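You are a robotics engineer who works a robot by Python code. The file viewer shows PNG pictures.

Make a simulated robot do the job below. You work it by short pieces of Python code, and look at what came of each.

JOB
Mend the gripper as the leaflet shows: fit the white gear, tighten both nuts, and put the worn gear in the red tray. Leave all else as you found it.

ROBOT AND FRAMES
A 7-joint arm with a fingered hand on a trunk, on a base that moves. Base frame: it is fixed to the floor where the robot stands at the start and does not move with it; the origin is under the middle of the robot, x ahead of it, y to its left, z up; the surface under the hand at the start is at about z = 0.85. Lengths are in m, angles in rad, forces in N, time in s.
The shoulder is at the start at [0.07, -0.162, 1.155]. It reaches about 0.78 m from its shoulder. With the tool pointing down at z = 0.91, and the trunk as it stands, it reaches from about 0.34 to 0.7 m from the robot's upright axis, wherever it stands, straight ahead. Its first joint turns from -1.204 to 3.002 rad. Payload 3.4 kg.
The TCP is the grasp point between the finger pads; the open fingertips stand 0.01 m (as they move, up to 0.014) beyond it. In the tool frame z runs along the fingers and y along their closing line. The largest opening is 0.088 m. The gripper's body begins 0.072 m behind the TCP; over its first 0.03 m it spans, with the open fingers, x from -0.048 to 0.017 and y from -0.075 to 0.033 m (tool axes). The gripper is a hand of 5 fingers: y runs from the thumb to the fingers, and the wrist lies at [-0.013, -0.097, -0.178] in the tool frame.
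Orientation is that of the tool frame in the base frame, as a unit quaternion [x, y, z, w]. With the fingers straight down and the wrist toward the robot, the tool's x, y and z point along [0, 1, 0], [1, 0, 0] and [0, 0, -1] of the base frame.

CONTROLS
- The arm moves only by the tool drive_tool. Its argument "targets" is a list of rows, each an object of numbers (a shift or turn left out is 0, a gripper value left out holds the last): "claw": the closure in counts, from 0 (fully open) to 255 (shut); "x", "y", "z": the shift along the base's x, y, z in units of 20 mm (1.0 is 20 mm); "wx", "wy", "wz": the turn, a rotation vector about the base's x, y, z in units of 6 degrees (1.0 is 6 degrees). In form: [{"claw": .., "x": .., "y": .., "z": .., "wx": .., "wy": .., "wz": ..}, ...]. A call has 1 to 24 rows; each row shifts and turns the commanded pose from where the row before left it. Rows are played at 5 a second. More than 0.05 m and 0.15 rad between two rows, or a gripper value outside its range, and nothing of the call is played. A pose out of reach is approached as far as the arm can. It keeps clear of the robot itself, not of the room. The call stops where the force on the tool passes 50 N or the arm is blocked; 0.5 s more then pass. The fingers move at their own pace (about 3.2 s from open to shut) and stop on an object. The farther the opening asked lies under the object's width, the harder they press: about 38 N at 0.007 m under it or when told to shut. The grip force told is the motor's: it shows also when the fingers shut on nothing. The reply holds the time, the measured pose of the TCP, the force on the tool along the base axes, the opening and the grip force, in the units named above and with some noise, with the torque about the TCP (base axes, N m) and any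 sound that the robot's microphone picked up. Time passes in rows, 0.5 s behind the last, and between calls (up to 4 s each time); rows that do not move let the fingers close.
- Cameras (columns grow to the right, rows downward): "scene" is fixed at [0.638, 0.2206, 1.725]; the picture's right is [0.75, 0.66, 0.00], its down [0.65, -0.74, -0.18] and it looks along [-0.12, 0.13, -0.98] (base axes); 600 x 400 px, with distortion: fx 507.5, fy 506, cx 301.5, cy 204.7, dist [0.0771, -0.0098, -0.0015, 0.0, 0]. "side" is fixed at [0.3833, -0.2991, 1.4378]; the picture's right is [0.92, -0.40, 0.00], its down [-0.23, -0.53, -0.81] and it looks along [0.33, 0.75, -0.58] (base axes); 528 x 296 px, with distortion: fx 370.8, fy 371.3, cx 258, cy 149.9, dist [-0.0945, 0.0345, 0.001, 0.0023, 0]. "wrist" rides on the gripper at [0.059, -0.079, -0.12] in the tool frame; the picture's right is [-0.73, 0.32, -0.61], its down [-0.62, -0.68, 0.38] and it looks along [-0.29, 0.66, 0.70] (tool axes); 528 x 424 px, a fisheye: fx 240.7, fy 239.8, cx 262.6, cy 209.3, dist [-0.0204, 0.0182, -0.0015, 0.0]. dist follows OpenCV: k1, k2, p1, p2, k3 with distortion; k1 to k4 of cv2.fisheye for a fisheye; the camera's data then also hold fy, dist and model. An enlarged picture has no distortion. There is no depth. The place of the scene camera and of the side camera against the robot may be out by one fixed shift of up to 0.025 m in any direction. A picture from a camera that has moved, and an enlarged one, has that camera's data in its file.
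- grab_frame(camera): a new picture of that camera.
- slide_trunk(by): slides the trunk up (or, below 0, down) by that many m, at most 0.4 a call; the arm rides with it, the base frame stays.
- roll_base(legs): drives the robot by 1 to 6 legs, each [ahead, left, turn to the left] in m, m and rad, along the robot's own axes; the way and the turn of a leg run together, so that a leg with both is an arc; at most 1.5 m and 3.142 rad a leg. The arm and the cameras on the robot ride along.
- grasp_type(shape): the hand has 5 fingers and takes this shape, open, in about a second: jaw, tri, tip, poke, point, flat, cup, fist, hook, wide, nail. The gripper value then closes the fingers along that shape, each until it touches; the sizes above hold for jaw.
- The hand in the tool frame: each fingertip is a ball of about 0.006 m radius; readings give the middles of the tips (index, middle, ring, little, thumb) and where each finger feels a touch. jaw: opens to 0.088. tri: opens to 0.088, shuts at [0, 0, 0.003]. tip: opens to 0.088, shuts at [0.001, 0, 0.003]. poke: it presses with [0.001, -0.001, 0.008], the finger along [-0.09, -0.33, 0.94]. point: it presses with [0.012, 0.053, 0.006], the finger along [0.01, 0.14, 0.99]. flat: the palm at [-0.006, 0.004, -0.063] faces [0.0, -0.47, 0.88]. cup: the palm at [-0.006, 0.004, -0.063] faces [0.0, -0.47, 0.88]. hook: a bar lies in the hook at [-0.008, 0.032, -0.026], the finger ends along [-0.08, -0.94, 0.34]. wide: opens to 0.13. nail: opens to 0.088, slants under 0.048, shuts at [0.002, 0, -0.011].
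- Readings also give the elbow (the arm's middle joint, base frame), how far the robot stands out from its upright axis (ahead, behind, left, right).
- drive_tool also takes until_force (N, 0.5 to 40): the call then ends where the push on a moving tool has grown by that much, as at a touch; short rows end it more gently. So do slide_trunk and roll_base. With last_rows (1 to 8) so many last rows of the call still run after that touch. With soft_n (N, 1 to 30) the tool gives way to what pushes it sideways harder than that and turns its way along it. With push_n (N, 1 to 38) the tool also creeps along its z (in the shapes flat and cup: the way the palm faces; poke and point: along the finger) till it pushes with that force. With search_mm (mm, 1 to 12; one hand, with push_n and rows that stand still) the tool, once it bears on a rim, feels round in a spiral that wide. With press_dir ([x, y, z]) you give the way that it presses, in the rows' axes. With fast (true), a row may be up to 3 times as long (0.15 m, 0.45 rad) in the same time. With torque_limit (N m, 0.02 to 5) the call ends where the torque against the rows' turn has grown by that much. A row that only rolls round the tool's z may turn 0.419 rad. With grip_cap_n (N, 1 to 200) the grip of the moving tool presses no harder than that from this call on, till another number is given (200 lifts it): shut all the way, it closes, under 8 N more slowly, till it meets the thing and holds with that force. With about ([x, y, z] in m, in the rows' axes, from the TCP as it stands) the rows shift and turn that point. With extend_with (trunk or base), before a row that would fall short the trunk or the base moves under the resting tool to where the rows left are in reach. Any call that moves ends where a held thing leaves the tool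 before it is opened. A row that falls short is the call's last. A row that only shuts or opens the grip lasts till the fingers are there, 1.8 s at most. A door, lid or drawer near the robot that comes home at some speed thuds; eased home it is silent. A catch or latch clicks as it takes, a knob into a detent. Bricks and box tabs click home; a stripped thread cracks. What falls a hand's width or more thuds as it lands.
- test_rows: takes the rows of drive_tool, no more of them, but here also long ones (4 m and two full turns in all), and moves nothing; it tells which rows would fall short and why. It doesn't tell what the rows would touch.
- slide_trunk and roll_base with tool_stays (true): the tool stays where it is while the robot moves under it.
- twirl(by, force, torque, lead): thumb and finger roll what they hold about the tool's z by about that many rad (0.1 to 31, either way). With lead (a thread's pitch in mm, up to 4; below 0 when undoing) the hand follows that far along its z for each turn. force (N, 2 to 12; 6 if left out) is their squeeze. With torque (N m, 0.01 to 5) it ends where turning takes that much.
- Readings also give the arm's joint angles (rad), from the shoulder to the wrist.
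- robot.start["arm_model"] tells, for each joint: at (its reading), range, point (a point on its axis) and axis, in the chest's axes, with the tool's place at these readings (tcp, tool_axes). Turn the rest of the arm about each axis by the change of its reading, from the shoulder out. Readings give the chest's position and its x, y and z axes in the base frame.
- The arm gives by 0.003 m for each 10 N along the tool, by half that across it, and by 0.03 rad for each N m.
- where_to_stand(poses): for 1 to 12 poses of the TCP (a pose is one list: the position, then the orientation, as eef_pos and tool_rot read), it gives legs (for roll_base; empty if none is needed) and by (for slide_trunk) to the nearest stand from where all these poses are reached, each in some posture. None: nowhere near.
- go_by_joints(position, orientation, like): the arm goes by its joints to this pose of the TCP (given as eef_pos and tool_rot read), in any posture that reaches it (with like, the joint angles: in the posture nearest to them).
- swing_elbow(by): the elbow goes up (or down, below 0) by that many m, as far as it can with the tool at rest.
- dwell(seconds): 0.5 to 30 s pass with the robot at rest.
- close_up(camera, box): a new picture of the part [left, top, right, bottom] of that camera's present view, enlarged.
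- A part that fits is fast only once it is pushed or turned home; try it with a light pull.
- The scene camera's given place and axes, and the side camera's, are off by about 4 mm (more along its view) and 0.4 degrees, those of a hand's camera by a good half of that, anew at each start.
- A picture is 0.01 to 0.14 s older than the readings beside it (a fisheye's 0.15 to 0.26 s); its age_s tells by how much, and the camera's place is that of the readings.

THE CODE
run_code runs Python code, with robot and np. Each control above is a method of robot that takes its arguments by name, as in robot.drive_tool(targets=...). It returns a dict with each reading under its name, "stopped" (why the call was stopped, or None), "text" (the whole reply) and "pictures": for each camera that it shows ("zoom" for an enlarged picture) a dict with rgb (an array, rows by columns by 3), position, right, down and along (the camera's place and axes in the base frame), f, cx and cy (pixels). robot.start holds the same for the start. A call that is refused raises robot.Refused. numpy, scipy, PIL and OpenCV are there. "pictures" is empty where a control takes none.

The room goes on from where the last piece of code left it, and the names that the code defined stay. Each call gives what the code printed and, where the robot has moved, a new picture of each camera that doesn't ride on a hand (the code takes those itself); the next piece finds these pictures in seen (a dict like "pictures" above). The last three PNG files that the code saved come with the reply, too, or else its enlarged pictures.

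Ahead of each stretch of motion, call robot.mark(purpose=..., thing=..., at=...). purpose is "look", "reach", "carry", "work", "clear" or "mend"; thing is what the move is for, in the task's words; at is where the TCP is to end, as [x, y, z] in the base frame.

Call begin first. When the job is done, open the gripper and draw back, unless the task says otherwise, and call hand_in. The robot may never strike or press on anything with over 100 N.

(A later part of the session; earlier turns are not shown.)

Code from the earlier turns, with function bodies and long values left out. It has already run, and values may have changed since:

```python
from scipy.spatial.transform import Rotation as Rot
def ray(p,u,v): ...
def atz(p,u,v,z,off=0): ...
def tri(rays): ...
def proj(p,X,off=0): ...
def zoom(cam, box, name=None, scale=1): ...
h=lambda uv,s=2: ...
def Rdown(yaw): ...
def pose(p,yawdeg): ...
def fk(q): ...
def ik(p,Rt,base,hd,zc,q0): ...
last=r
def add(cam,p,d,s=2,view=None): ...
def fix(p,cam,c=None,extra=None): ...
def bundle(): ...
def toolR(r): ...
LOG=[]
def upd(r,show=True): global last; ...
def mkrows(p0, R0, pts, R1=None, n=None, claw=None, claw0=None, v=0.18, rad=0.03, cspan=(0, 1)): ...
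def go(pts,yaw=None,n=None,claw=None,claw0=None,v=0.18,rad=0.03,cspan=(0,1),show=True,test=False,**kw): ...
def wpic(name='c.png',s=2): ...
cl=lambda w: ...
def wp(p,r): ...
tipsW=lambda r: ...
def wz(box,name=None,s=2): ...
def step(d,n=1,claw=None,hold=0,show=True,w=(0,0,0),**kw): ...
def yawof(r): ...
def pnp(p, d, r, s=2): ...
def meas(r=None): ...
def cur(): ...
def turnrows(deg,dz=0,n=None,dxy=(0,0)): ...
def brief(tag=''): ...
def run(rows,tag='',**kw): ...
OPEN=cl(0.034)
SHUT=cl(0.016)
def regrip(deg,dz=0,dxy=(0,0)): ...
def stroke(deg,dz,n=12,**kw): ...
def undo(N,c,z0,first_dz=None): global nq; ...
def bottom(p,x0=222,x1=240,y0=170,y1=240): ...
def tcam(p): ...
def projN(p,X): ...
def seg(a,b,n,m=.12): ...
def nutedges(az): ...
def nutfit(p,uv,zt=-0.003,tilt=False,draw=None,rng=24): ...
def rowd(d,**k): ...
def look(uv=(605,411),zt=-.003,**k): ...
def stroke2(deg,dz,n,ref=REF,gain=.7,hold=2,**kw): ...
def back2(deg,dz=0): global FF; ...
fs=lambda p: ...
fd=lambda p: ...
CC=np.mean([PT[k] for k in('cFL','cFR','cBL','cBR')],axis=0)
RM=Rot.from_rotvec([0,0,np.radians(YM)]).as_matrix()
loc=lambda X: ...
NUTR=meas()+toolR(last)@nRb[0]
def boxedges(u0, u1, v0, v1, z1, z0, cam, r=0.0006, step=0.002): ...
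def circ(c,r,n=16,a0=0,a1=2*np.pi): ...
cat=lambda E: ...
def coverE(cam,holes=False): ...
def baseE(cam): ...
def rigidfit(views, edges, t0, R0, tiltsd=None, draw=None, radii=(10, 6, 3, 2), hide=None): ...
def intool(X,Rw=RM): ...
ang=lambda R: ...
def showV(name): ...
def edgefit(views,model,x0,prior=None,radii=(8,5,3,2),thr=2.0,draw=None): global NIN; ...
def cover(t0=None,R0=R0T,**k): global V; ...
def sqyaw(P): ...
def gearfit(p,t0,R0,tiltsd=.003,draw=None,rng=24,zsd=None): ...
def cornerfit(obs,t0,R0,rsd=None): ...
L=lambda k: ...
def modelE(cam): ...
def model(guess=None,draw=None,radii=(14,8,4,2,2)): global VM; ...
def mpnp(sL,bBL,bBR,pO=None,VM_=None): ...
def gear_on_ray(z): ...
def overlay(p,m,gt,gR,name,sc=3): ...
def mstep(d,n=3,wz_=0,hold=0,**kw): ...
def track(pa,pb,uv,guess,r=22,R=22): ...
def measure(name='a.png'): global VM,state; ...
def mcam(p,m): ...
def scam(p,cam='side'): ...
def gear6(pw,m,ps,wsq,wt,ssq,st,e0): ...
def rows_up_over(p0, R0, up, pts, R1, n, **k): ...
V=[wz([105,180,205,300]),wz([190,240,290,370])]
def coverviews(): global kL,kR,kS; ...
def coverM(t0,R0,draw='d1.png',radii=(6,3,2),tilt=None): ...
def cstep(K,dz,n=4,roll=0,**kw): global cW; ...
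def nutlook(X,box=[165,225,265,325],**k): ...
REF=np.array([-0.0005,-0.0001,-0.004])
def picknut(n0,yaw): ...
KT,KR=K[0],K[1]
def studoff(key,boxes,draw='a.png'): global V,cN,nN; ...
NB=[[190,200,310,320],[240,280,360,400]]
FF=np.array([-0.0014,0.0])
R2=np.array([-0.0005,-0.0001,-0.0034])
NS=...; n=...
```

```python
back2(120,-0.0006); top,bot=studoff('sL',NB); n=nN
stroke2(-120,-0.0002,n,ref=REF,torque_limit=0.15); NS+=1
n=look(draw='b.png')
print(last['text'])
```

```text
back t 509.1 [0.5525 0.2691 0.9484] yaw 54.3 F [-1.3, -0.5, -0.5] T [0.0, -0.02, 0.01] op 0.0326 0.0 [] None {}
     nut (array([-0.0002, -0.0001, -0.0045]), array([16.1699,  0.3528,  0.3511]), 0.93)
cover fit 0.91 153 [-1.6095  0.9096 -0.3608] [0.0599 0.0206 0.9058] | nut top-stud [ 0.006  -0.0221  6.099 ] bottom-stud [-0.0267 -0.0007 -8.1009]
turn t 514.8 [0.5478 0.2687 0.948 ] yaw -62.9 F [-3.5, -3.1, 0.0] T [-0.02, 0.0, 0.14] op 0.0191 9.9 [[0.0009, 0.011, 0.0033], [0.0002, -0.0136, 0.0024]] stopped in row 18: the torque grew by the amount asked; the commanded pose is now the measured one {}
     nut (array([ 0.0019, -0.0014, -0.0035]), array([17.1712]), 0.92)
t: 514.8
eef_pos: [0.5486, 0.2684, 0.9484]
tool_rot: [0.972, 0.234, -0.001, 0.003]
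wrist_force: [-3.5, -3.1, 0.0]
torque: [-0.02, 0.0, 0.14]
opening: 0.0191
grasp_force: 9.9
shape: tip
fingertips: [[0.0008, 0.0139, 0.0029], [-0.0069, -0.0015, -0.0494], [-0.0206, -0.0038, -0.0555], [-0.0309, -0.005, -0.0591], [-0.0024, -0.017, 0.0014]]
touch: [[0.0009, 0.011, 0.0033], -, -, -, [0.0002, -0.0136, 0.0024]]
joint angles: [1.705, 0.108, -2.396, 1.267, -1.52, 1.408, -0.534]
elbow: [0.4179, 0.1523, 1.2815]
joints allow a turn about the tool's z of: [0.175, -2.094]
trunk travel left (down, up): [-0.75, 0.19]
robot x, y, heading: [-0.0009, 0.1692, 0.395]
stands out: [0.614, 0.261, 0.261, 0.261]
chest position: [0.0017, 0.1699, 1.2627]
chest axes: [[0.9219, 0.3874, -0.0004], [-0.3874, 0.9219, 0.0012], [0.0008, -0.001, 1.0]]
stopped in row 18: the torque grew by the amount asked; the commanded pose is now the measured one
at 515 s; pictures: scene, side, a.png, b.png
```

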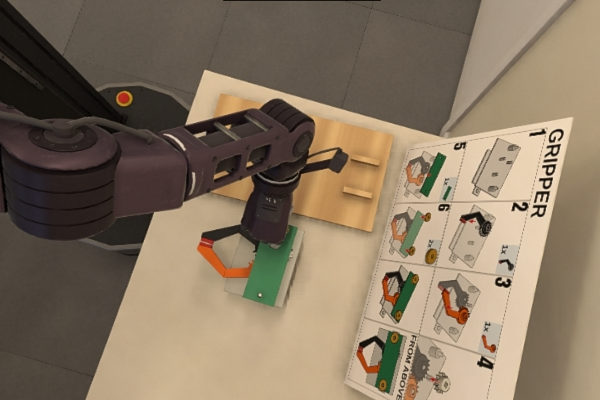

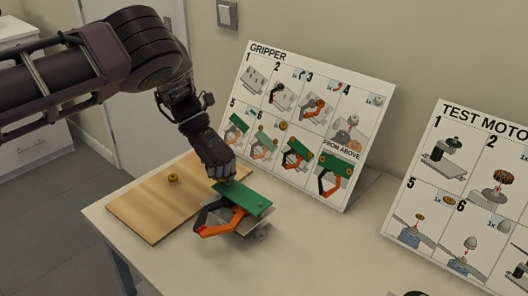

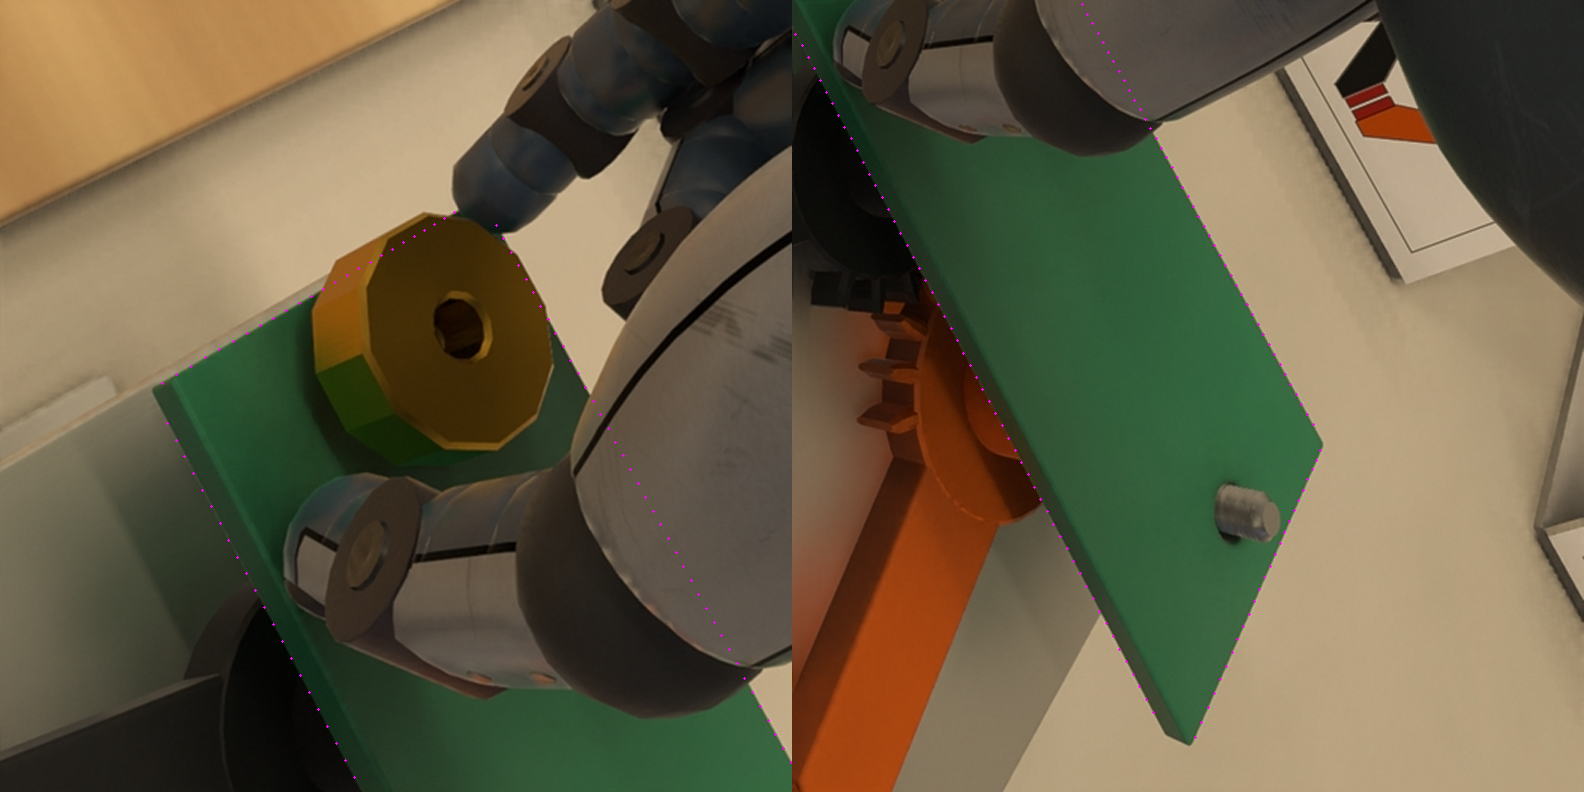

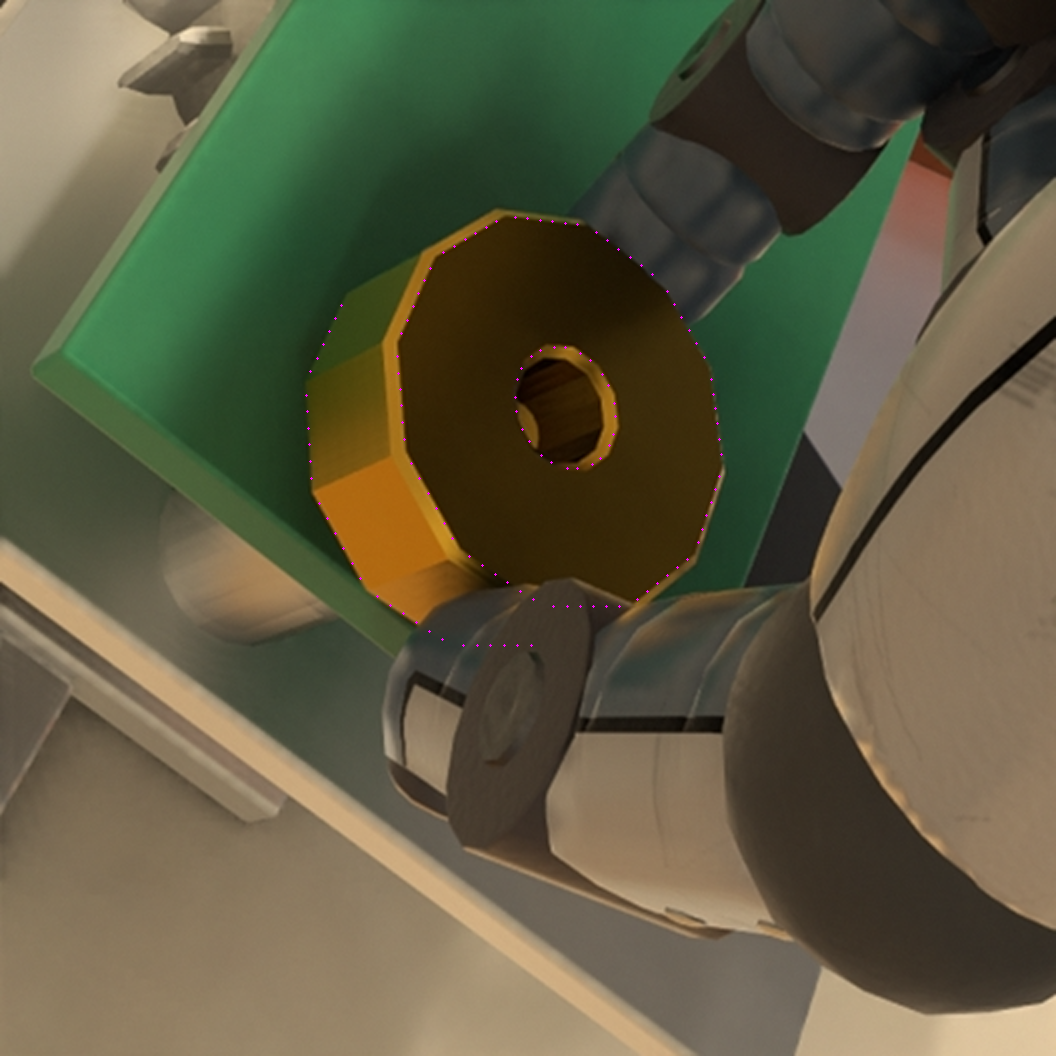

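```python
for i,(r,p) in enumerate(LOG):
    if r['t']<45 or abs(r['torque'][2])>0.06: print(i,r['t'],r['eef_pos'],'%.1f'%yawof(r),r['torque'],r['opening'],r['grasp_force'],r['stopped'])
zoom('side',[235,45,400,215],'a.png',1)
```

```text
0 2.9 [0.3689, 0.4388, 1.0603] 22.7 [-0.01, 0.03, 0.03] 0.0881 0.0 None
1 6.3 [0.5521, 0.2714, 0.9769] 24.7 [0.02, 0.05, -0.02] 0.0458 0.1 None
2 7.8 [0.5533, 0.2709, 0.9496] 24.7 [0.01, -0.01, -0.02] 0.0333 0.0 None
3 8.2 [0.5517, 0.2722, 0.9508] 24.7 [-0.02, -0.05, 0.0] 0.0333 0.1 None
4 41.2 [0.5517, 0.2722, 0.9597] -24.9 [-0.01, 0.0, -0.01] 0.0 5.6 the grip shut on nothing
5 43.8 [0.5516, 0.2691, 0.9484] -53.6 [0.01, -0.01, 0.0] 0.0357 0.1 None
18 85.8 [0.5521, 0.2716, 0.9495] 36.5 [-0.01, -0.02, -0.07] 0.0204 10.3 None
32 136.9 [0.5526, 0.2701, 0.9526] 36.3 [0.02, -0.02, -0.07] 0.0225 10.0 None
48 188.8 [0.597, 0.1746, 0.9494] 43.3 [0.03, 0.02, -0.07] 0.0199 10.1 None
139 441.6 [0.5523, 0.2707, 0.9501] -66.2 [-0.01, -0.04, 0.07] 0.0214 10.2 None
155 514.8 [0.5486, 0.2684, 0.9484] -62.9 [-0.02, 0.0, 0.14] 0.0191 9.9 stopped in row 18: the torque grew by the amount asked; the commanded pose is now the measured one
at 515 s; pictures: a.png
```

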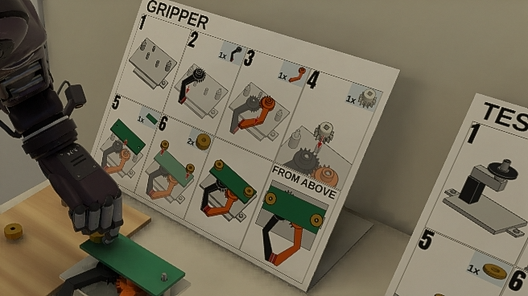

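```python
absang=lambda n: (yawof(last)-n[1][0])%30
print('abs',absang(n))
d=toolR(last)@(n[0]-REF)*.8
run([dict(claw=OPEN)]+turnrows(28,d[2],n=4,dxy=d[:2]),'back',grip_cap_n=13)
n=look(); print('abs',absang(n))
d=np.clip(toolR(last)@(n[0]-REF)*.7,-.002,.002)
run([rowd(d,claw=SHUT),dict(claw=SHUT),dict(x=0.)]+turnrows(-24,0,n=7)+[dict(x=0.)],'snug',torque_limit=0.18)
n=look(draw='b.png'); print('abs',absang(n)); print(last['text'])
```

```text
abs 9.901006966733647
back t 517.3 [0.5521 0.2705 0.9476] yaw -34.8 F [0.0, -0.2, -0.3] T [0.0, -0.03, -0.01] op 0.0346 0.1 [] None {}
     nut (array([-0.0009,  0.0001, -0.0046]), array([20.7853]), 0.93)
abs 4.395964385731332
snug t 521.7 [0.5519 0.2713 0.9474] yaw -59.0 F [-1.6, -0.5, 0.1] T [-0.01, 0.01, 0.12] op 0.0205 13.2 [[-0.0001, 0.0125, 0.0032], [0.0004, -0.0118, 0.0026]] None {}
     nut (array([-0.0012,  0.0001, -0.0037]), array([13.143]), 0.84)
abs 17.81945880623354
t: 521.7
eef_pos: [0.5525, 0.2704, 0.948]
tool_rot: [0.964, 0.267, 0.0, 0.002]
wrist_force: [-1.6, -0.5, 0.1]
torque: [-0.01, 0.01, 0.12]
opening: 0.0205
grasp_force: 13.2
shape: tip
fingertips: [[-0.0003, 0.016, 0.003], [-0.0065, -0.0017, -0.0493], [-0.0208, -0.0041, -0.0549], [-0.0308, -0.0047, -0.0589], [0.0027, -0.0159, 0.0021]]
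touch: [[-0.0001, 0.0125, 0.0032], -, -, -, [0.0004, -0.0118, 0.0026]]
joint angles: [1.688, 0.14, -2.34, 1.295, -1.607, 1.424, -0.564]
elbow: [0.4215, 0.1475, 1.2801]
joints allow a turn about the tool's z of: [0.349, -1.92]
trunk travel left (down, up): [-0.75, 0.19]
robot x, y, heading: [-0.0009, 0.1692, 0.395]
stands out: [0.611, 0.261, 0.261, 0.261]
chest position: [0.0014, 0.1691, 1.2643]
chest axes: [[0.9219, 0.3874, -0.0009], [-0.3874, 0.9219, 0.0009], [0.0012, -0.0005, 1.0]]
at 522 s; pictures: scene, side, b.png
```

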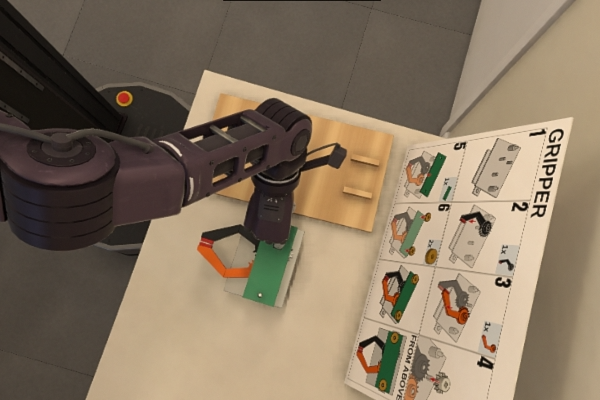

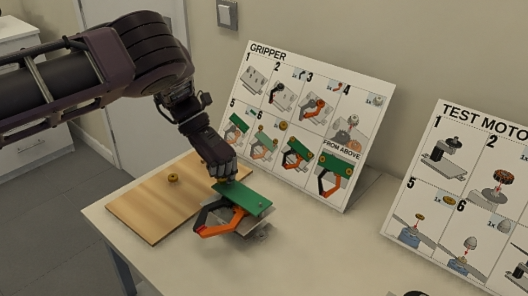

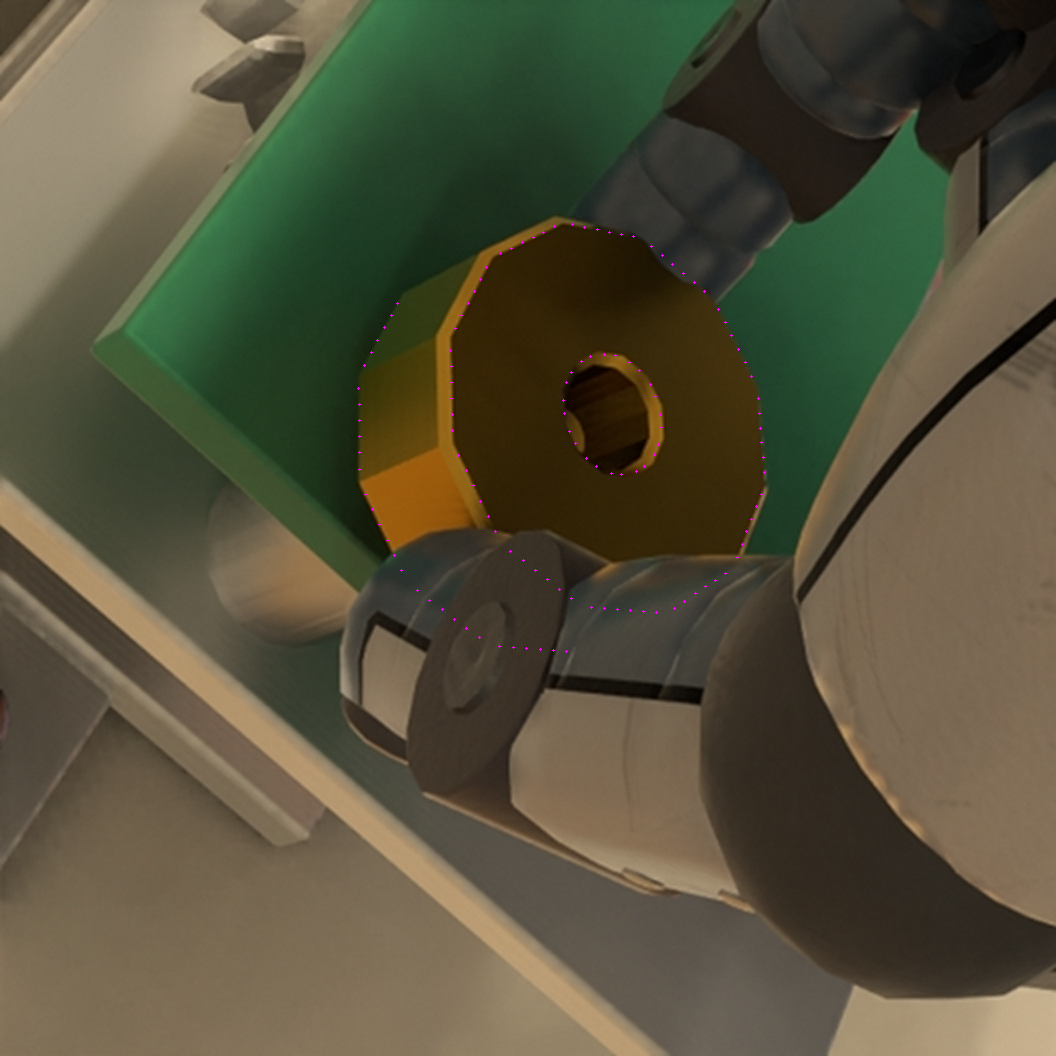

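```python
r=robot.grab_frame(camera='wrist'); print({k:r[k] for k in ('t','torque','wrist_force','fingertips') if k in r})
n=look(); print('abs',absang(n))
run(turnrows(-12,0,n=4)+[dict(x=0.)]*2,'snug',torque_limit=0.1)
n=look(draw='b.png'); print('abs',absang(n)); print(last['text'])
```

```text
{}
     nut (array([-0.0012,  0.0001, -0.0037]), array([13.0176]), 0.87)
abs 17.944922517542167
snug t 523.6 [0.5521 0.2712 0.9477] yaw -70.8 F [0.83, 0.85, 0.04] T [0.0, 0.01, 0.18] op 0.0206 12.4 [[0.0006, 0.0127, 0.0034], [0.0001, -0.013, 0.0022]] None {}
     nut (array([-0.0013,  0.0003, -0.0035]), array([24.0839]), 0.88)
abs 25.142285302252304
t: 523.6
eef_pos: [0.5524, 0.2704, 0.9481]
tool_rot: [0.986, 0.167, 0.0, 0.003]
wrist_force: [0.6, 1.0, 0.8]
mean force: [0.83, 0.85, 0.04]
torque: [0.0, 0.01, 0.18]
opening: 0.0206
grasp_force: 12.4
shape: tip
fingertips: [[-0.0003, 0.016, 0.003], [-0.0065, -0.0017, -0.0493], [-0.0208, -0.0041, -0.0549], [-0.0308, -0.0047, -0.0589], [0.0, -0.0155, 0.0024]]
touch: [[0.0006, 0.0127, 0.0034], -, -, -, [0.0001, -0.013, 0.0022]]
joint angles: [1.703, 0.045, -2.463, 1.157, -1.37, 1.41, -0.511]
elbow: [0.413, 0.1743, 1.2816]
joints allow a turn about the tool's z of: [0.0, -2.269]
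trunk travel left (down, up): [-0.75, 0.19]
robot x, y, heading: [-0.0009, 0.1692, 0.395]
stands out: [0.632, 0.261, 0.261, 0.261]
chest position: [0.0023, 0.1697, 1.2657]
chest axes: [[0.9219, 0.3874, -0.0015], [-0.3874, 0.9219, 0.0008], [0.0017, -0.0002, 1.0]]
at 524 s; pictures: scene, side, b.png
```

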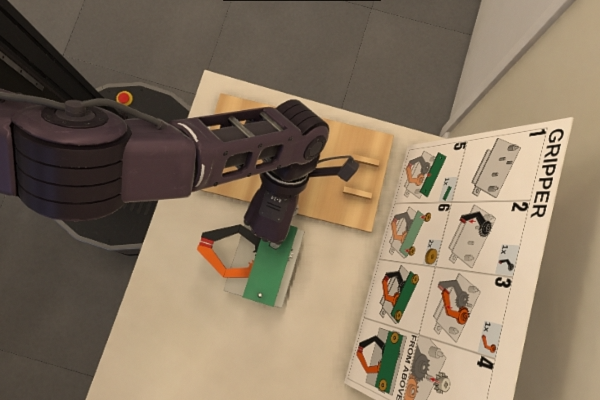

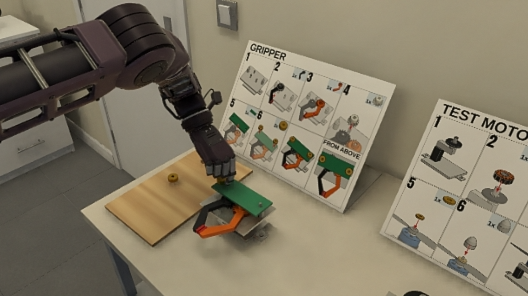

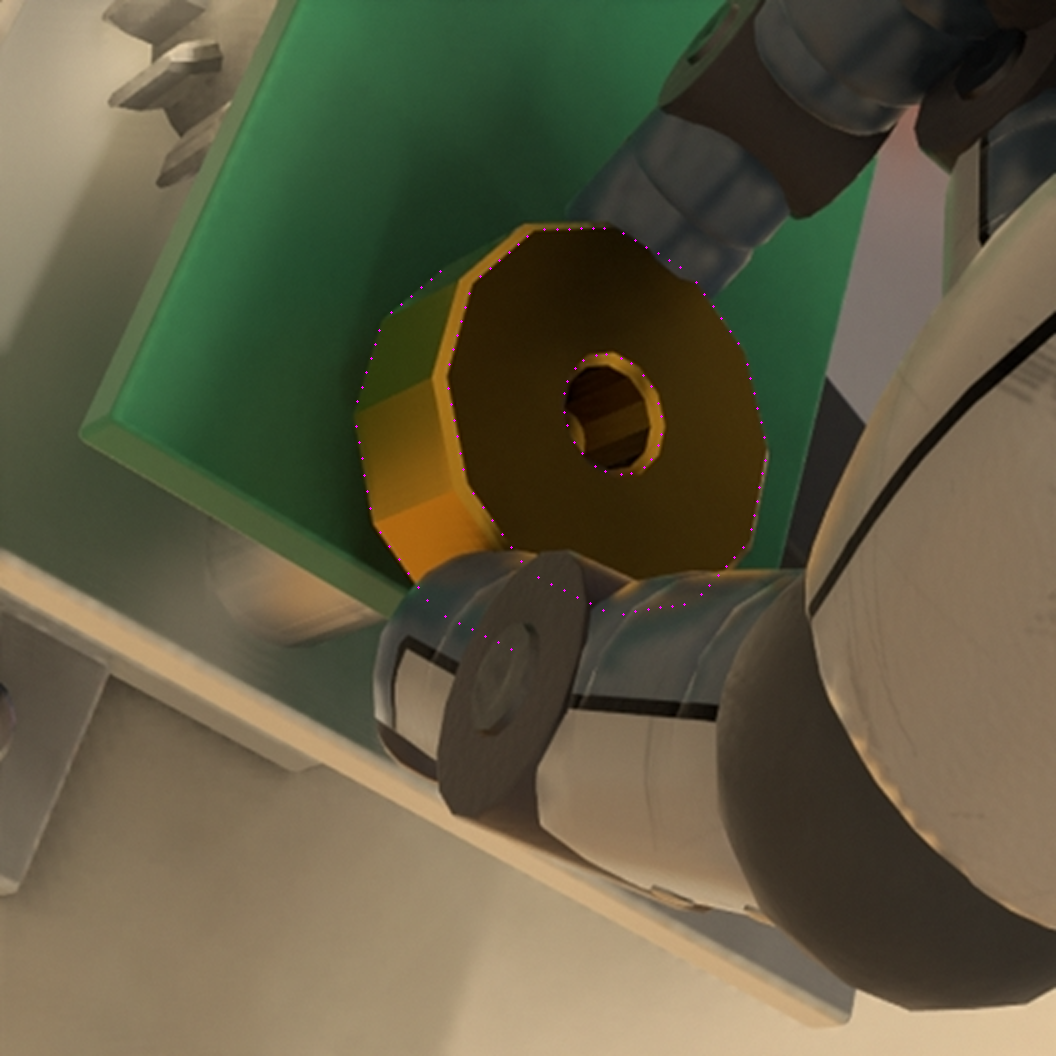

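```python
absang=lambda n: (yawof(last)+n[1][0])%30
robot.mark(purpose='clear',thing='left nut',at=[0.552,0.271,0.985])
run([dict(claw=cl(0.040))],'open',grip_cap_n=10)
n=look(); print('abs',absang(n))
p0,R0=cur(); print(p0,NUTR)
H=np.array([NUTR[0],NUTR[1],NUTR[2]+0.018])
rows=rows_up_over(p0,R0,0.017,[[p0[0],p0[1],0.992],[H[0],H[1],0.985],H],Rdown(np.radians(18.6)),n=24,rad=0.022)
print(max(abs(r['wz']) for r in rows)*6,max(np.linalg.norm([r['x'],r['y'],r['z']]) for r in rows)*20)
print(robot.test_rows(targets=rows)['text'])
```

```text
open t 525.1 [0.5508 0.271  0.9481] yaw -71.1 F [-0.12, 0.12, -0.14] T [0.01, -0.01, -0.02] op 0.0404 0.1 [] None {}
     nut (array([-0.0009, -0.0001, -0.0036]), array([25.3315]), 0.96)
abs 14.218763984159082
[0.5508 0.271  0.9481] [0.4688 0.4122 0.8752]
5.817880729798126 17.61322687393324
every row is in reach
fingertips at the last pose, as now bent (base frame): [[0.495, 0.419, 0.89], [0.47, 0.403, 0.933], [0.472, 0.389, 0.94], [0.474, 0.379, 0.947], [0.445, 0.403, 0.891]]
at 525 s; pictures: scene, side, 724_zoom.png
```

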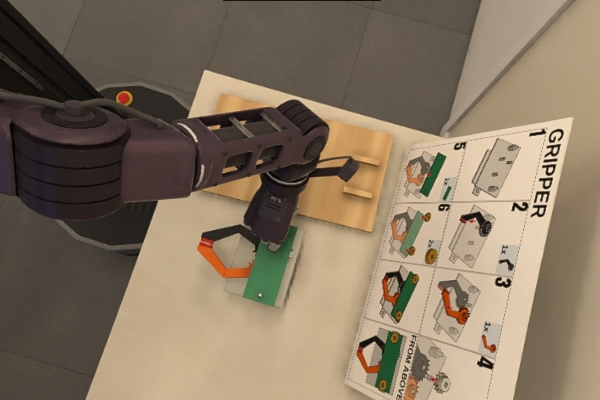

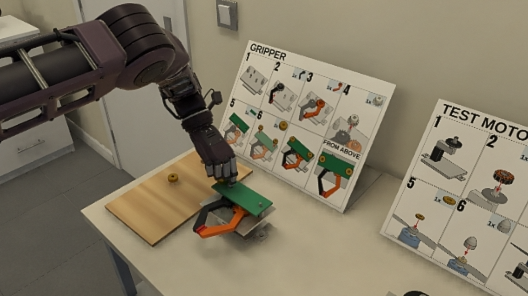

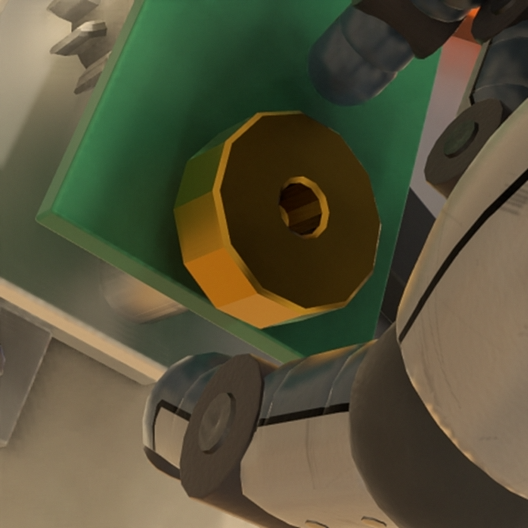

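```python
robot.mark(purpose='reach',thing='right nut',at=[float(NUTR[0]),float(NUTR[1]),0.871])
rows=rows_up_over(p0,R0,0.017,[[p0[0],p0[1],0.992],[H[0],H[1],0.945],H],Rdown(np.radians(18.6)),n=22,rad=0.022)
print(max(abs(r['wz']) for r in rows)*6)
run(rows)
n0=nutlook(NUTR,draw='a.png')
```

```text
6.4608046280569695
 t 530.1 [0.4694 0.4112 0.8935] yaw 18.8 F [-1.2, -0.2, -0.8] T [0.0, 0.02, 0.04] op 0.0404 0.1 [] None {}
nut (array([ 0.0012, -0.0013,  0.0174]), array([14.6771]), 0.94) [ 0.0011 -0.0002  0.0182]
at 530 s; pictures: scene, side, a.png
```

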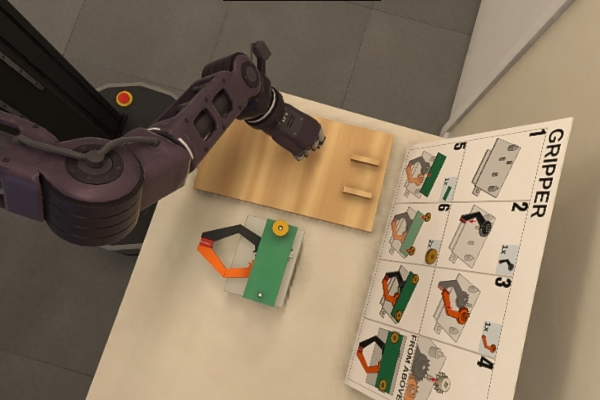

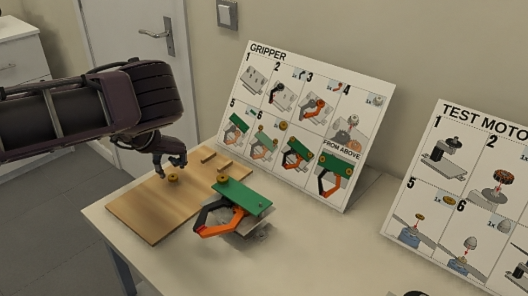

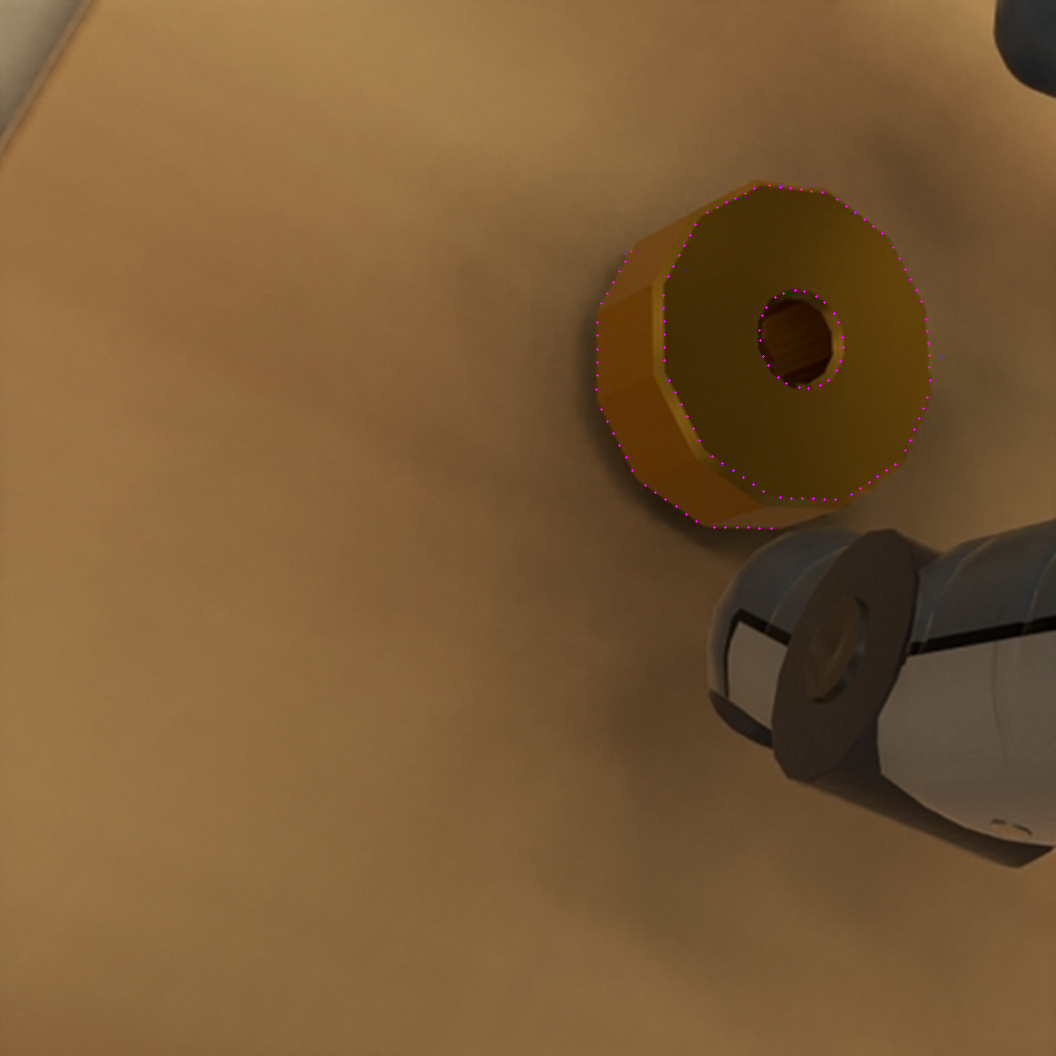

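```python
d=toolR(last)@(n0[0]-REF)
go([meas()+d],None,n=5,claw=cl(0.035),claw0=cl(0.040),cspan=(.4,1),show=False); brief()
n=look()
assert n[2]>.75 and np.linalg.norm(n[0]-REF)<0.003
d=toolR(last)@(n[0]-REF)*.7 if np.linalg.norm(n[0]-REF)>0.0008 else np.zeros(3)
run([rowd(d,claw=SHUT),dict(claw=SHUT)]+[dict(x=0.)]*2,grip_cap_n=10)
n=look(tilt=True,draw='a.png')
```

```text
t 531.4 [0.4672 0.4129 0.8716] yaw 18.6 F [-0.3, 0.5, 0.0] T [0.01, 0.04, 0.01] op 0.0357 0.1 [] None {}
     nut (array([-0.0006,  0.0003, -0.0028]), array([14.9255]), 0.93)
 t 533.0 [0.4676 0.4125 0.8707] yaw 18.6 F [0.01, 0.78, 0.16] T [-0.03, -0.04, 0.02] op 0.0214 10.0 [[-0.0004, 0.0109, 0.0032], [-0.0001, -0.0148, 0.0016]] None {}
     nut (array([-0.0005, -0.002 , -0.0043]), array([14.8675,  0.7819, -0.4013]), 0.91)
at 533 s; pictures: scene, side, a.png
```

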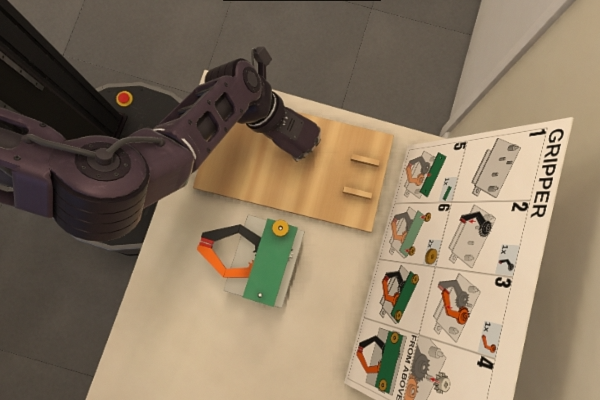

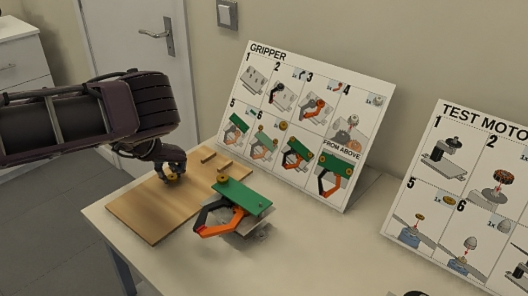

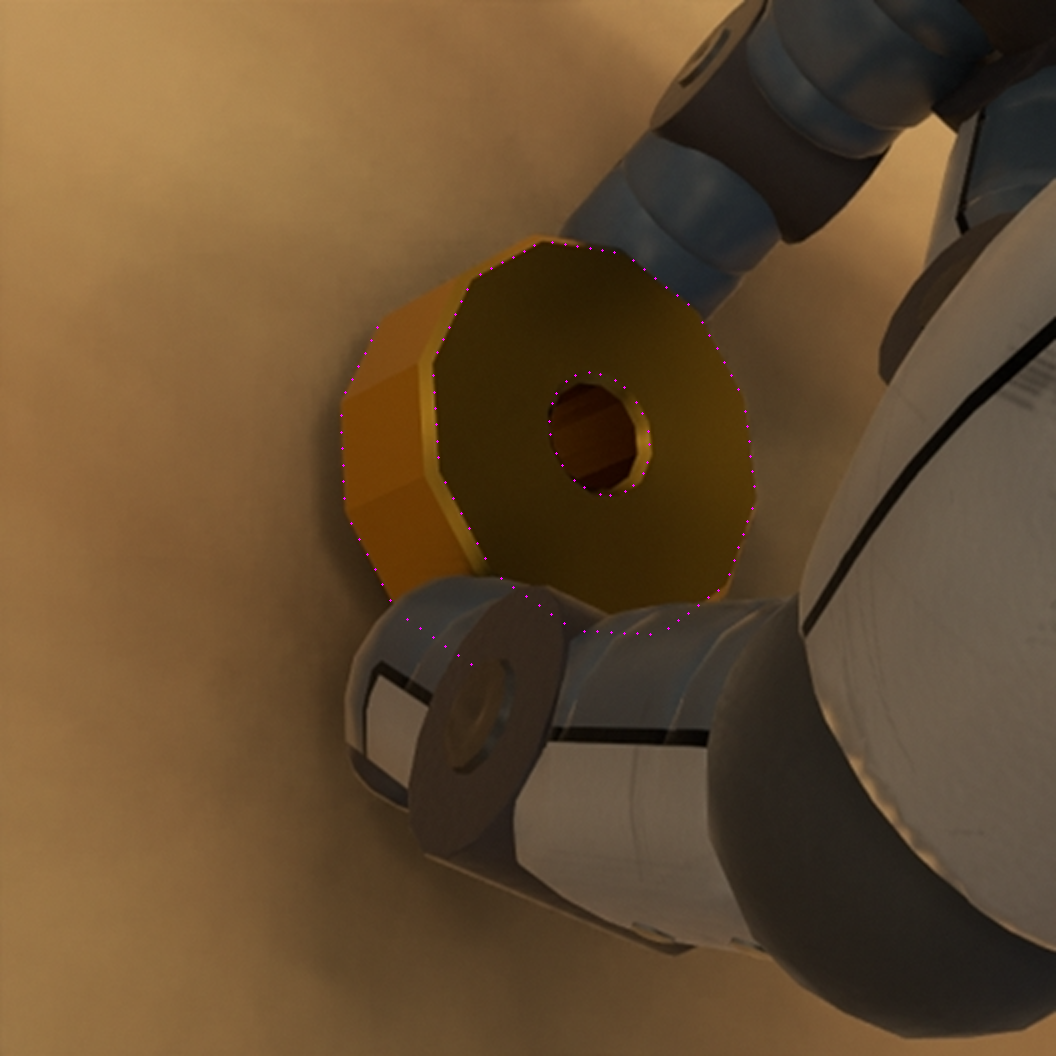

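```python
R1=Rdown(np.radians(44))
T=np.array([0.5962,0.1737,0.9615])-R1@np.array([0,-0.0019,0])
robot.mark(purpose='carry',thing='right nut',at=[float(T[0]),float(T[1]),0.952])
p0,R0=cur()
rows=rows_up_over(p0,R0,0.012,[[p0[0],p0[1],0.93],[0.51,0.335,0.992],[T[0],T[1],0.992],T],R1,n=24,rad=0.025)
print(T,max(np.linalg.norm([r['x'],r['y'],r['z']]) for r in rows)*20); print(robot.test_rows(targets=rows)['text'])
run(rows)
n=look(uv=(600,432),zt=-.004,tilt=True,draw='a.png'); wpic()
```

```text
[0.5976 0.175  0.9615] 22.91913458818337
every row is in reach
fingertips at the last pose, as now bent (base frame): [[0.609, 0.185, 0.959], [0.601, 0.168, 1.008], [0.608, 0.157, 1.014], [0.615, 0.149, 1.018], [0.585, 0.162, 0.96]]
 t 538.2 [0.5987 0.1739 0.9615] yaw 43.9 F [0.2, 0.3, -0.7] T [0.0, -0.01, 0.03] op 0.0213 10.1 [[0.0, 0.0113, 0.0022], [-0.0002, -0.0145, 0.0016]] None {}
     nut (array([-0.0006, -0.0018, -0.0042]), array([14.9257,  0.8071, -0.8025]), 0.9)
at 538 s; pictures: scene, side, a.png, c.png
```

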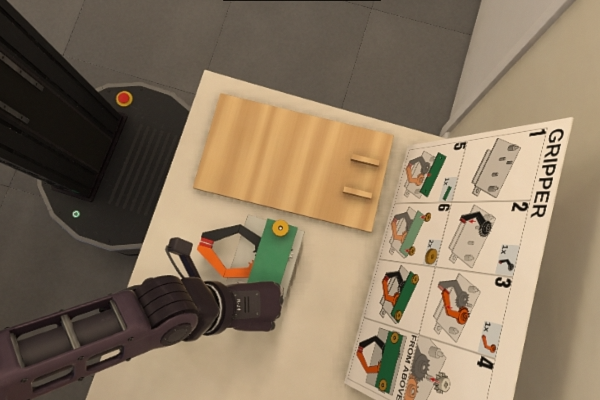

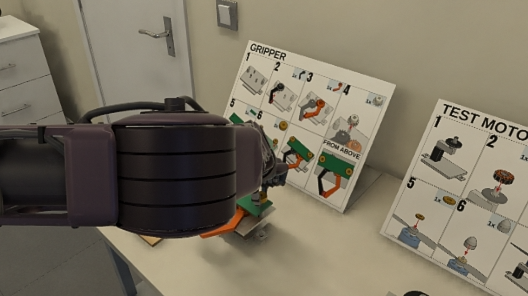

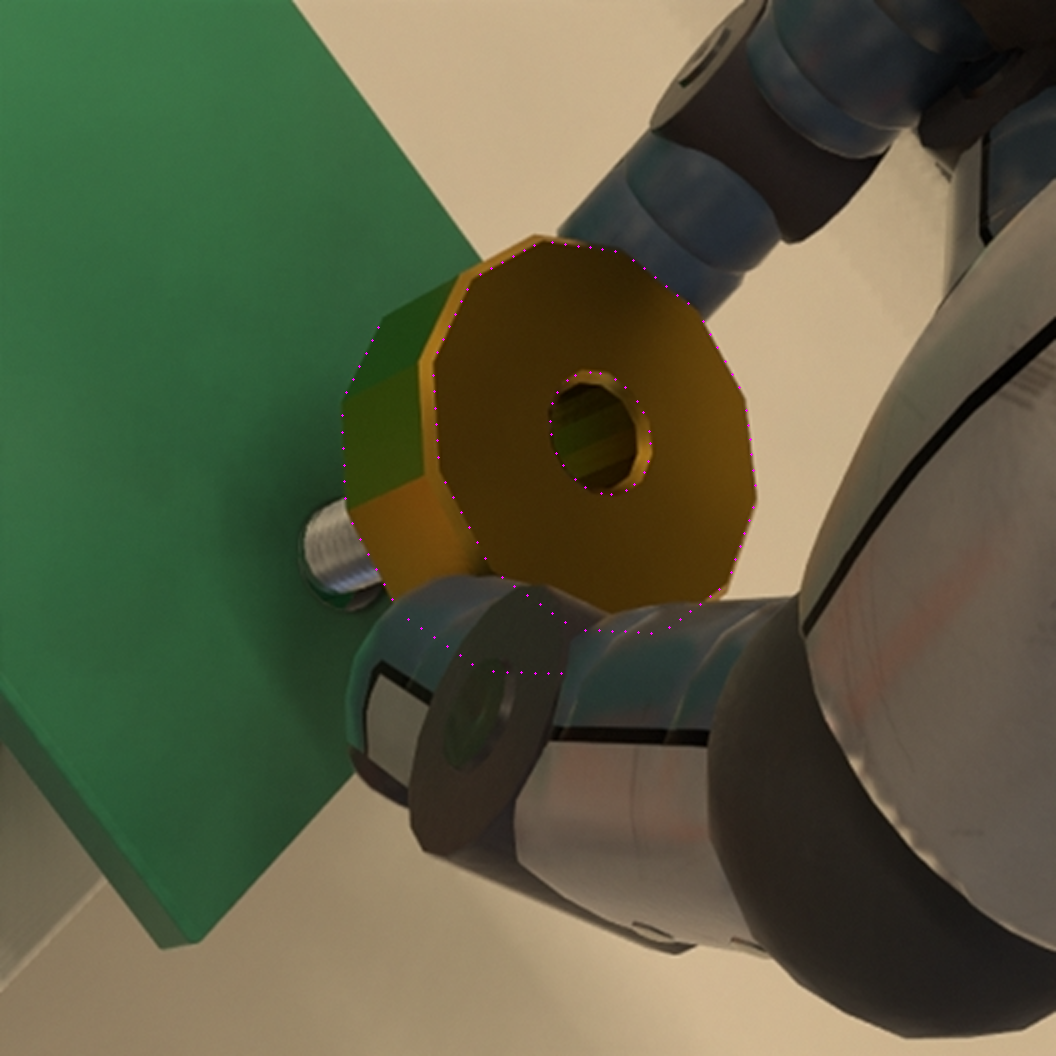

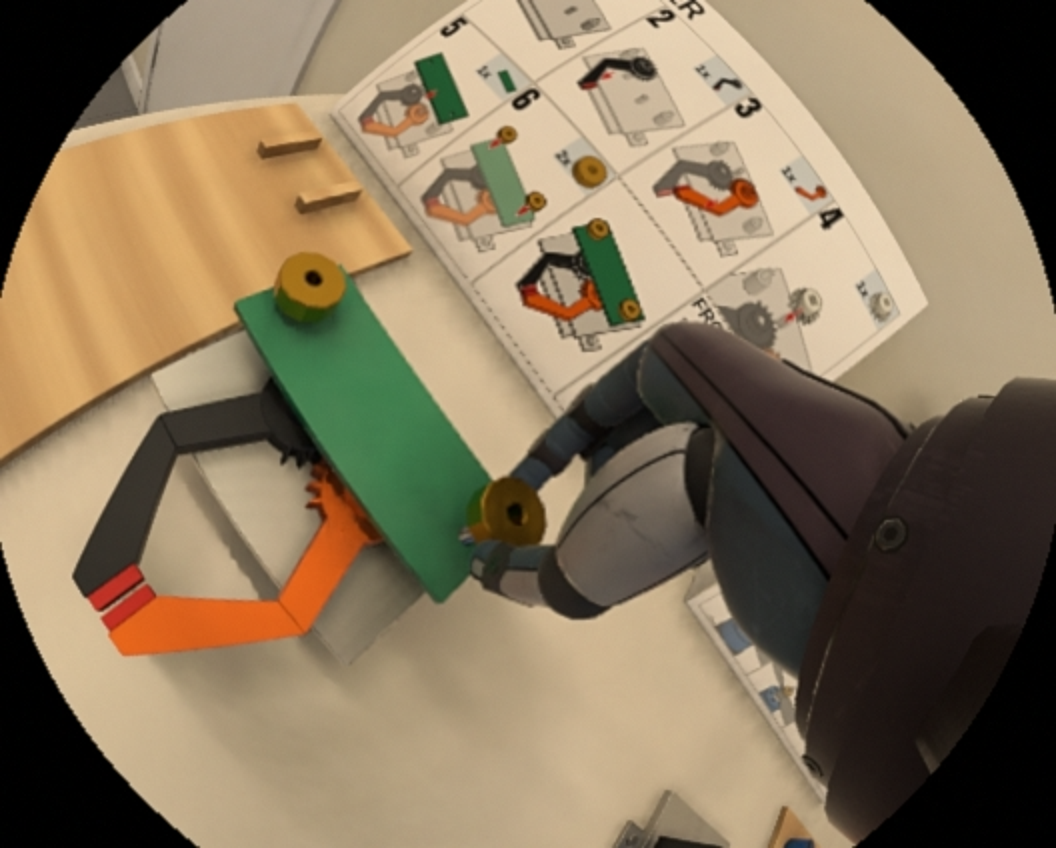

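```python
NBR=[[165,195,285,315],[105,115,225,235]]
def studoff(key,boxes,draw='a.png',uv=(605,420)):
    global V,cN,nN
    V=[wz(b) for b in boxes]
    t0,R0=intool(CC+RM@KT,RM@KR)
    cN=rigidfit(V,lambda cam:cat(boxedges(-.025,.025,-.064,.064,0,-.005,cam)),t0,R0,tiltsd=.002,draw=draw,radii=(16,10,6,3,2)); k=NIN
    nN=look(uv=uv,zt=-.004,tilt=True,draw='b.png')
    Rn_=Rot.from_rotvec(np.radians([nN[1][1],nN[1][2],0])).as_matrix()
    toM=lambda X: KT+KR@(cN[1].T@(X-cN[0]))
    top=(toM(nN[0])-L(key))*1000; bot=(toM(nN[0]+Rn_@[0,0,.0142])-L(key))*1000
    print('cover fit',cN[2],k,(cN[0]-t0)*1000,np.degrees(Rot.from_matrix(R0.T@cN[1]).as_rotvec()),'| nut top-stud',top,'bottom-stud',bot); return top,bot
top,bot=studoff('sR',NBR,uv=(600,432))
```

```text
nut (array([-0.0006, -0.0019, -0.0043]), array([14.8786,  0.8671, -0.7164]), 0.89)
cover fit 0.96 155 [-1.584  -0.8226  1.7461] [-0.1369  0.0085  0.4754] | nut top-stud [ 1.3933  0.1955 20.6   ] bottom-stud [ 1.2241 -0.1072  6.4042]
at 538 s; pictures: a.png, b.png
```

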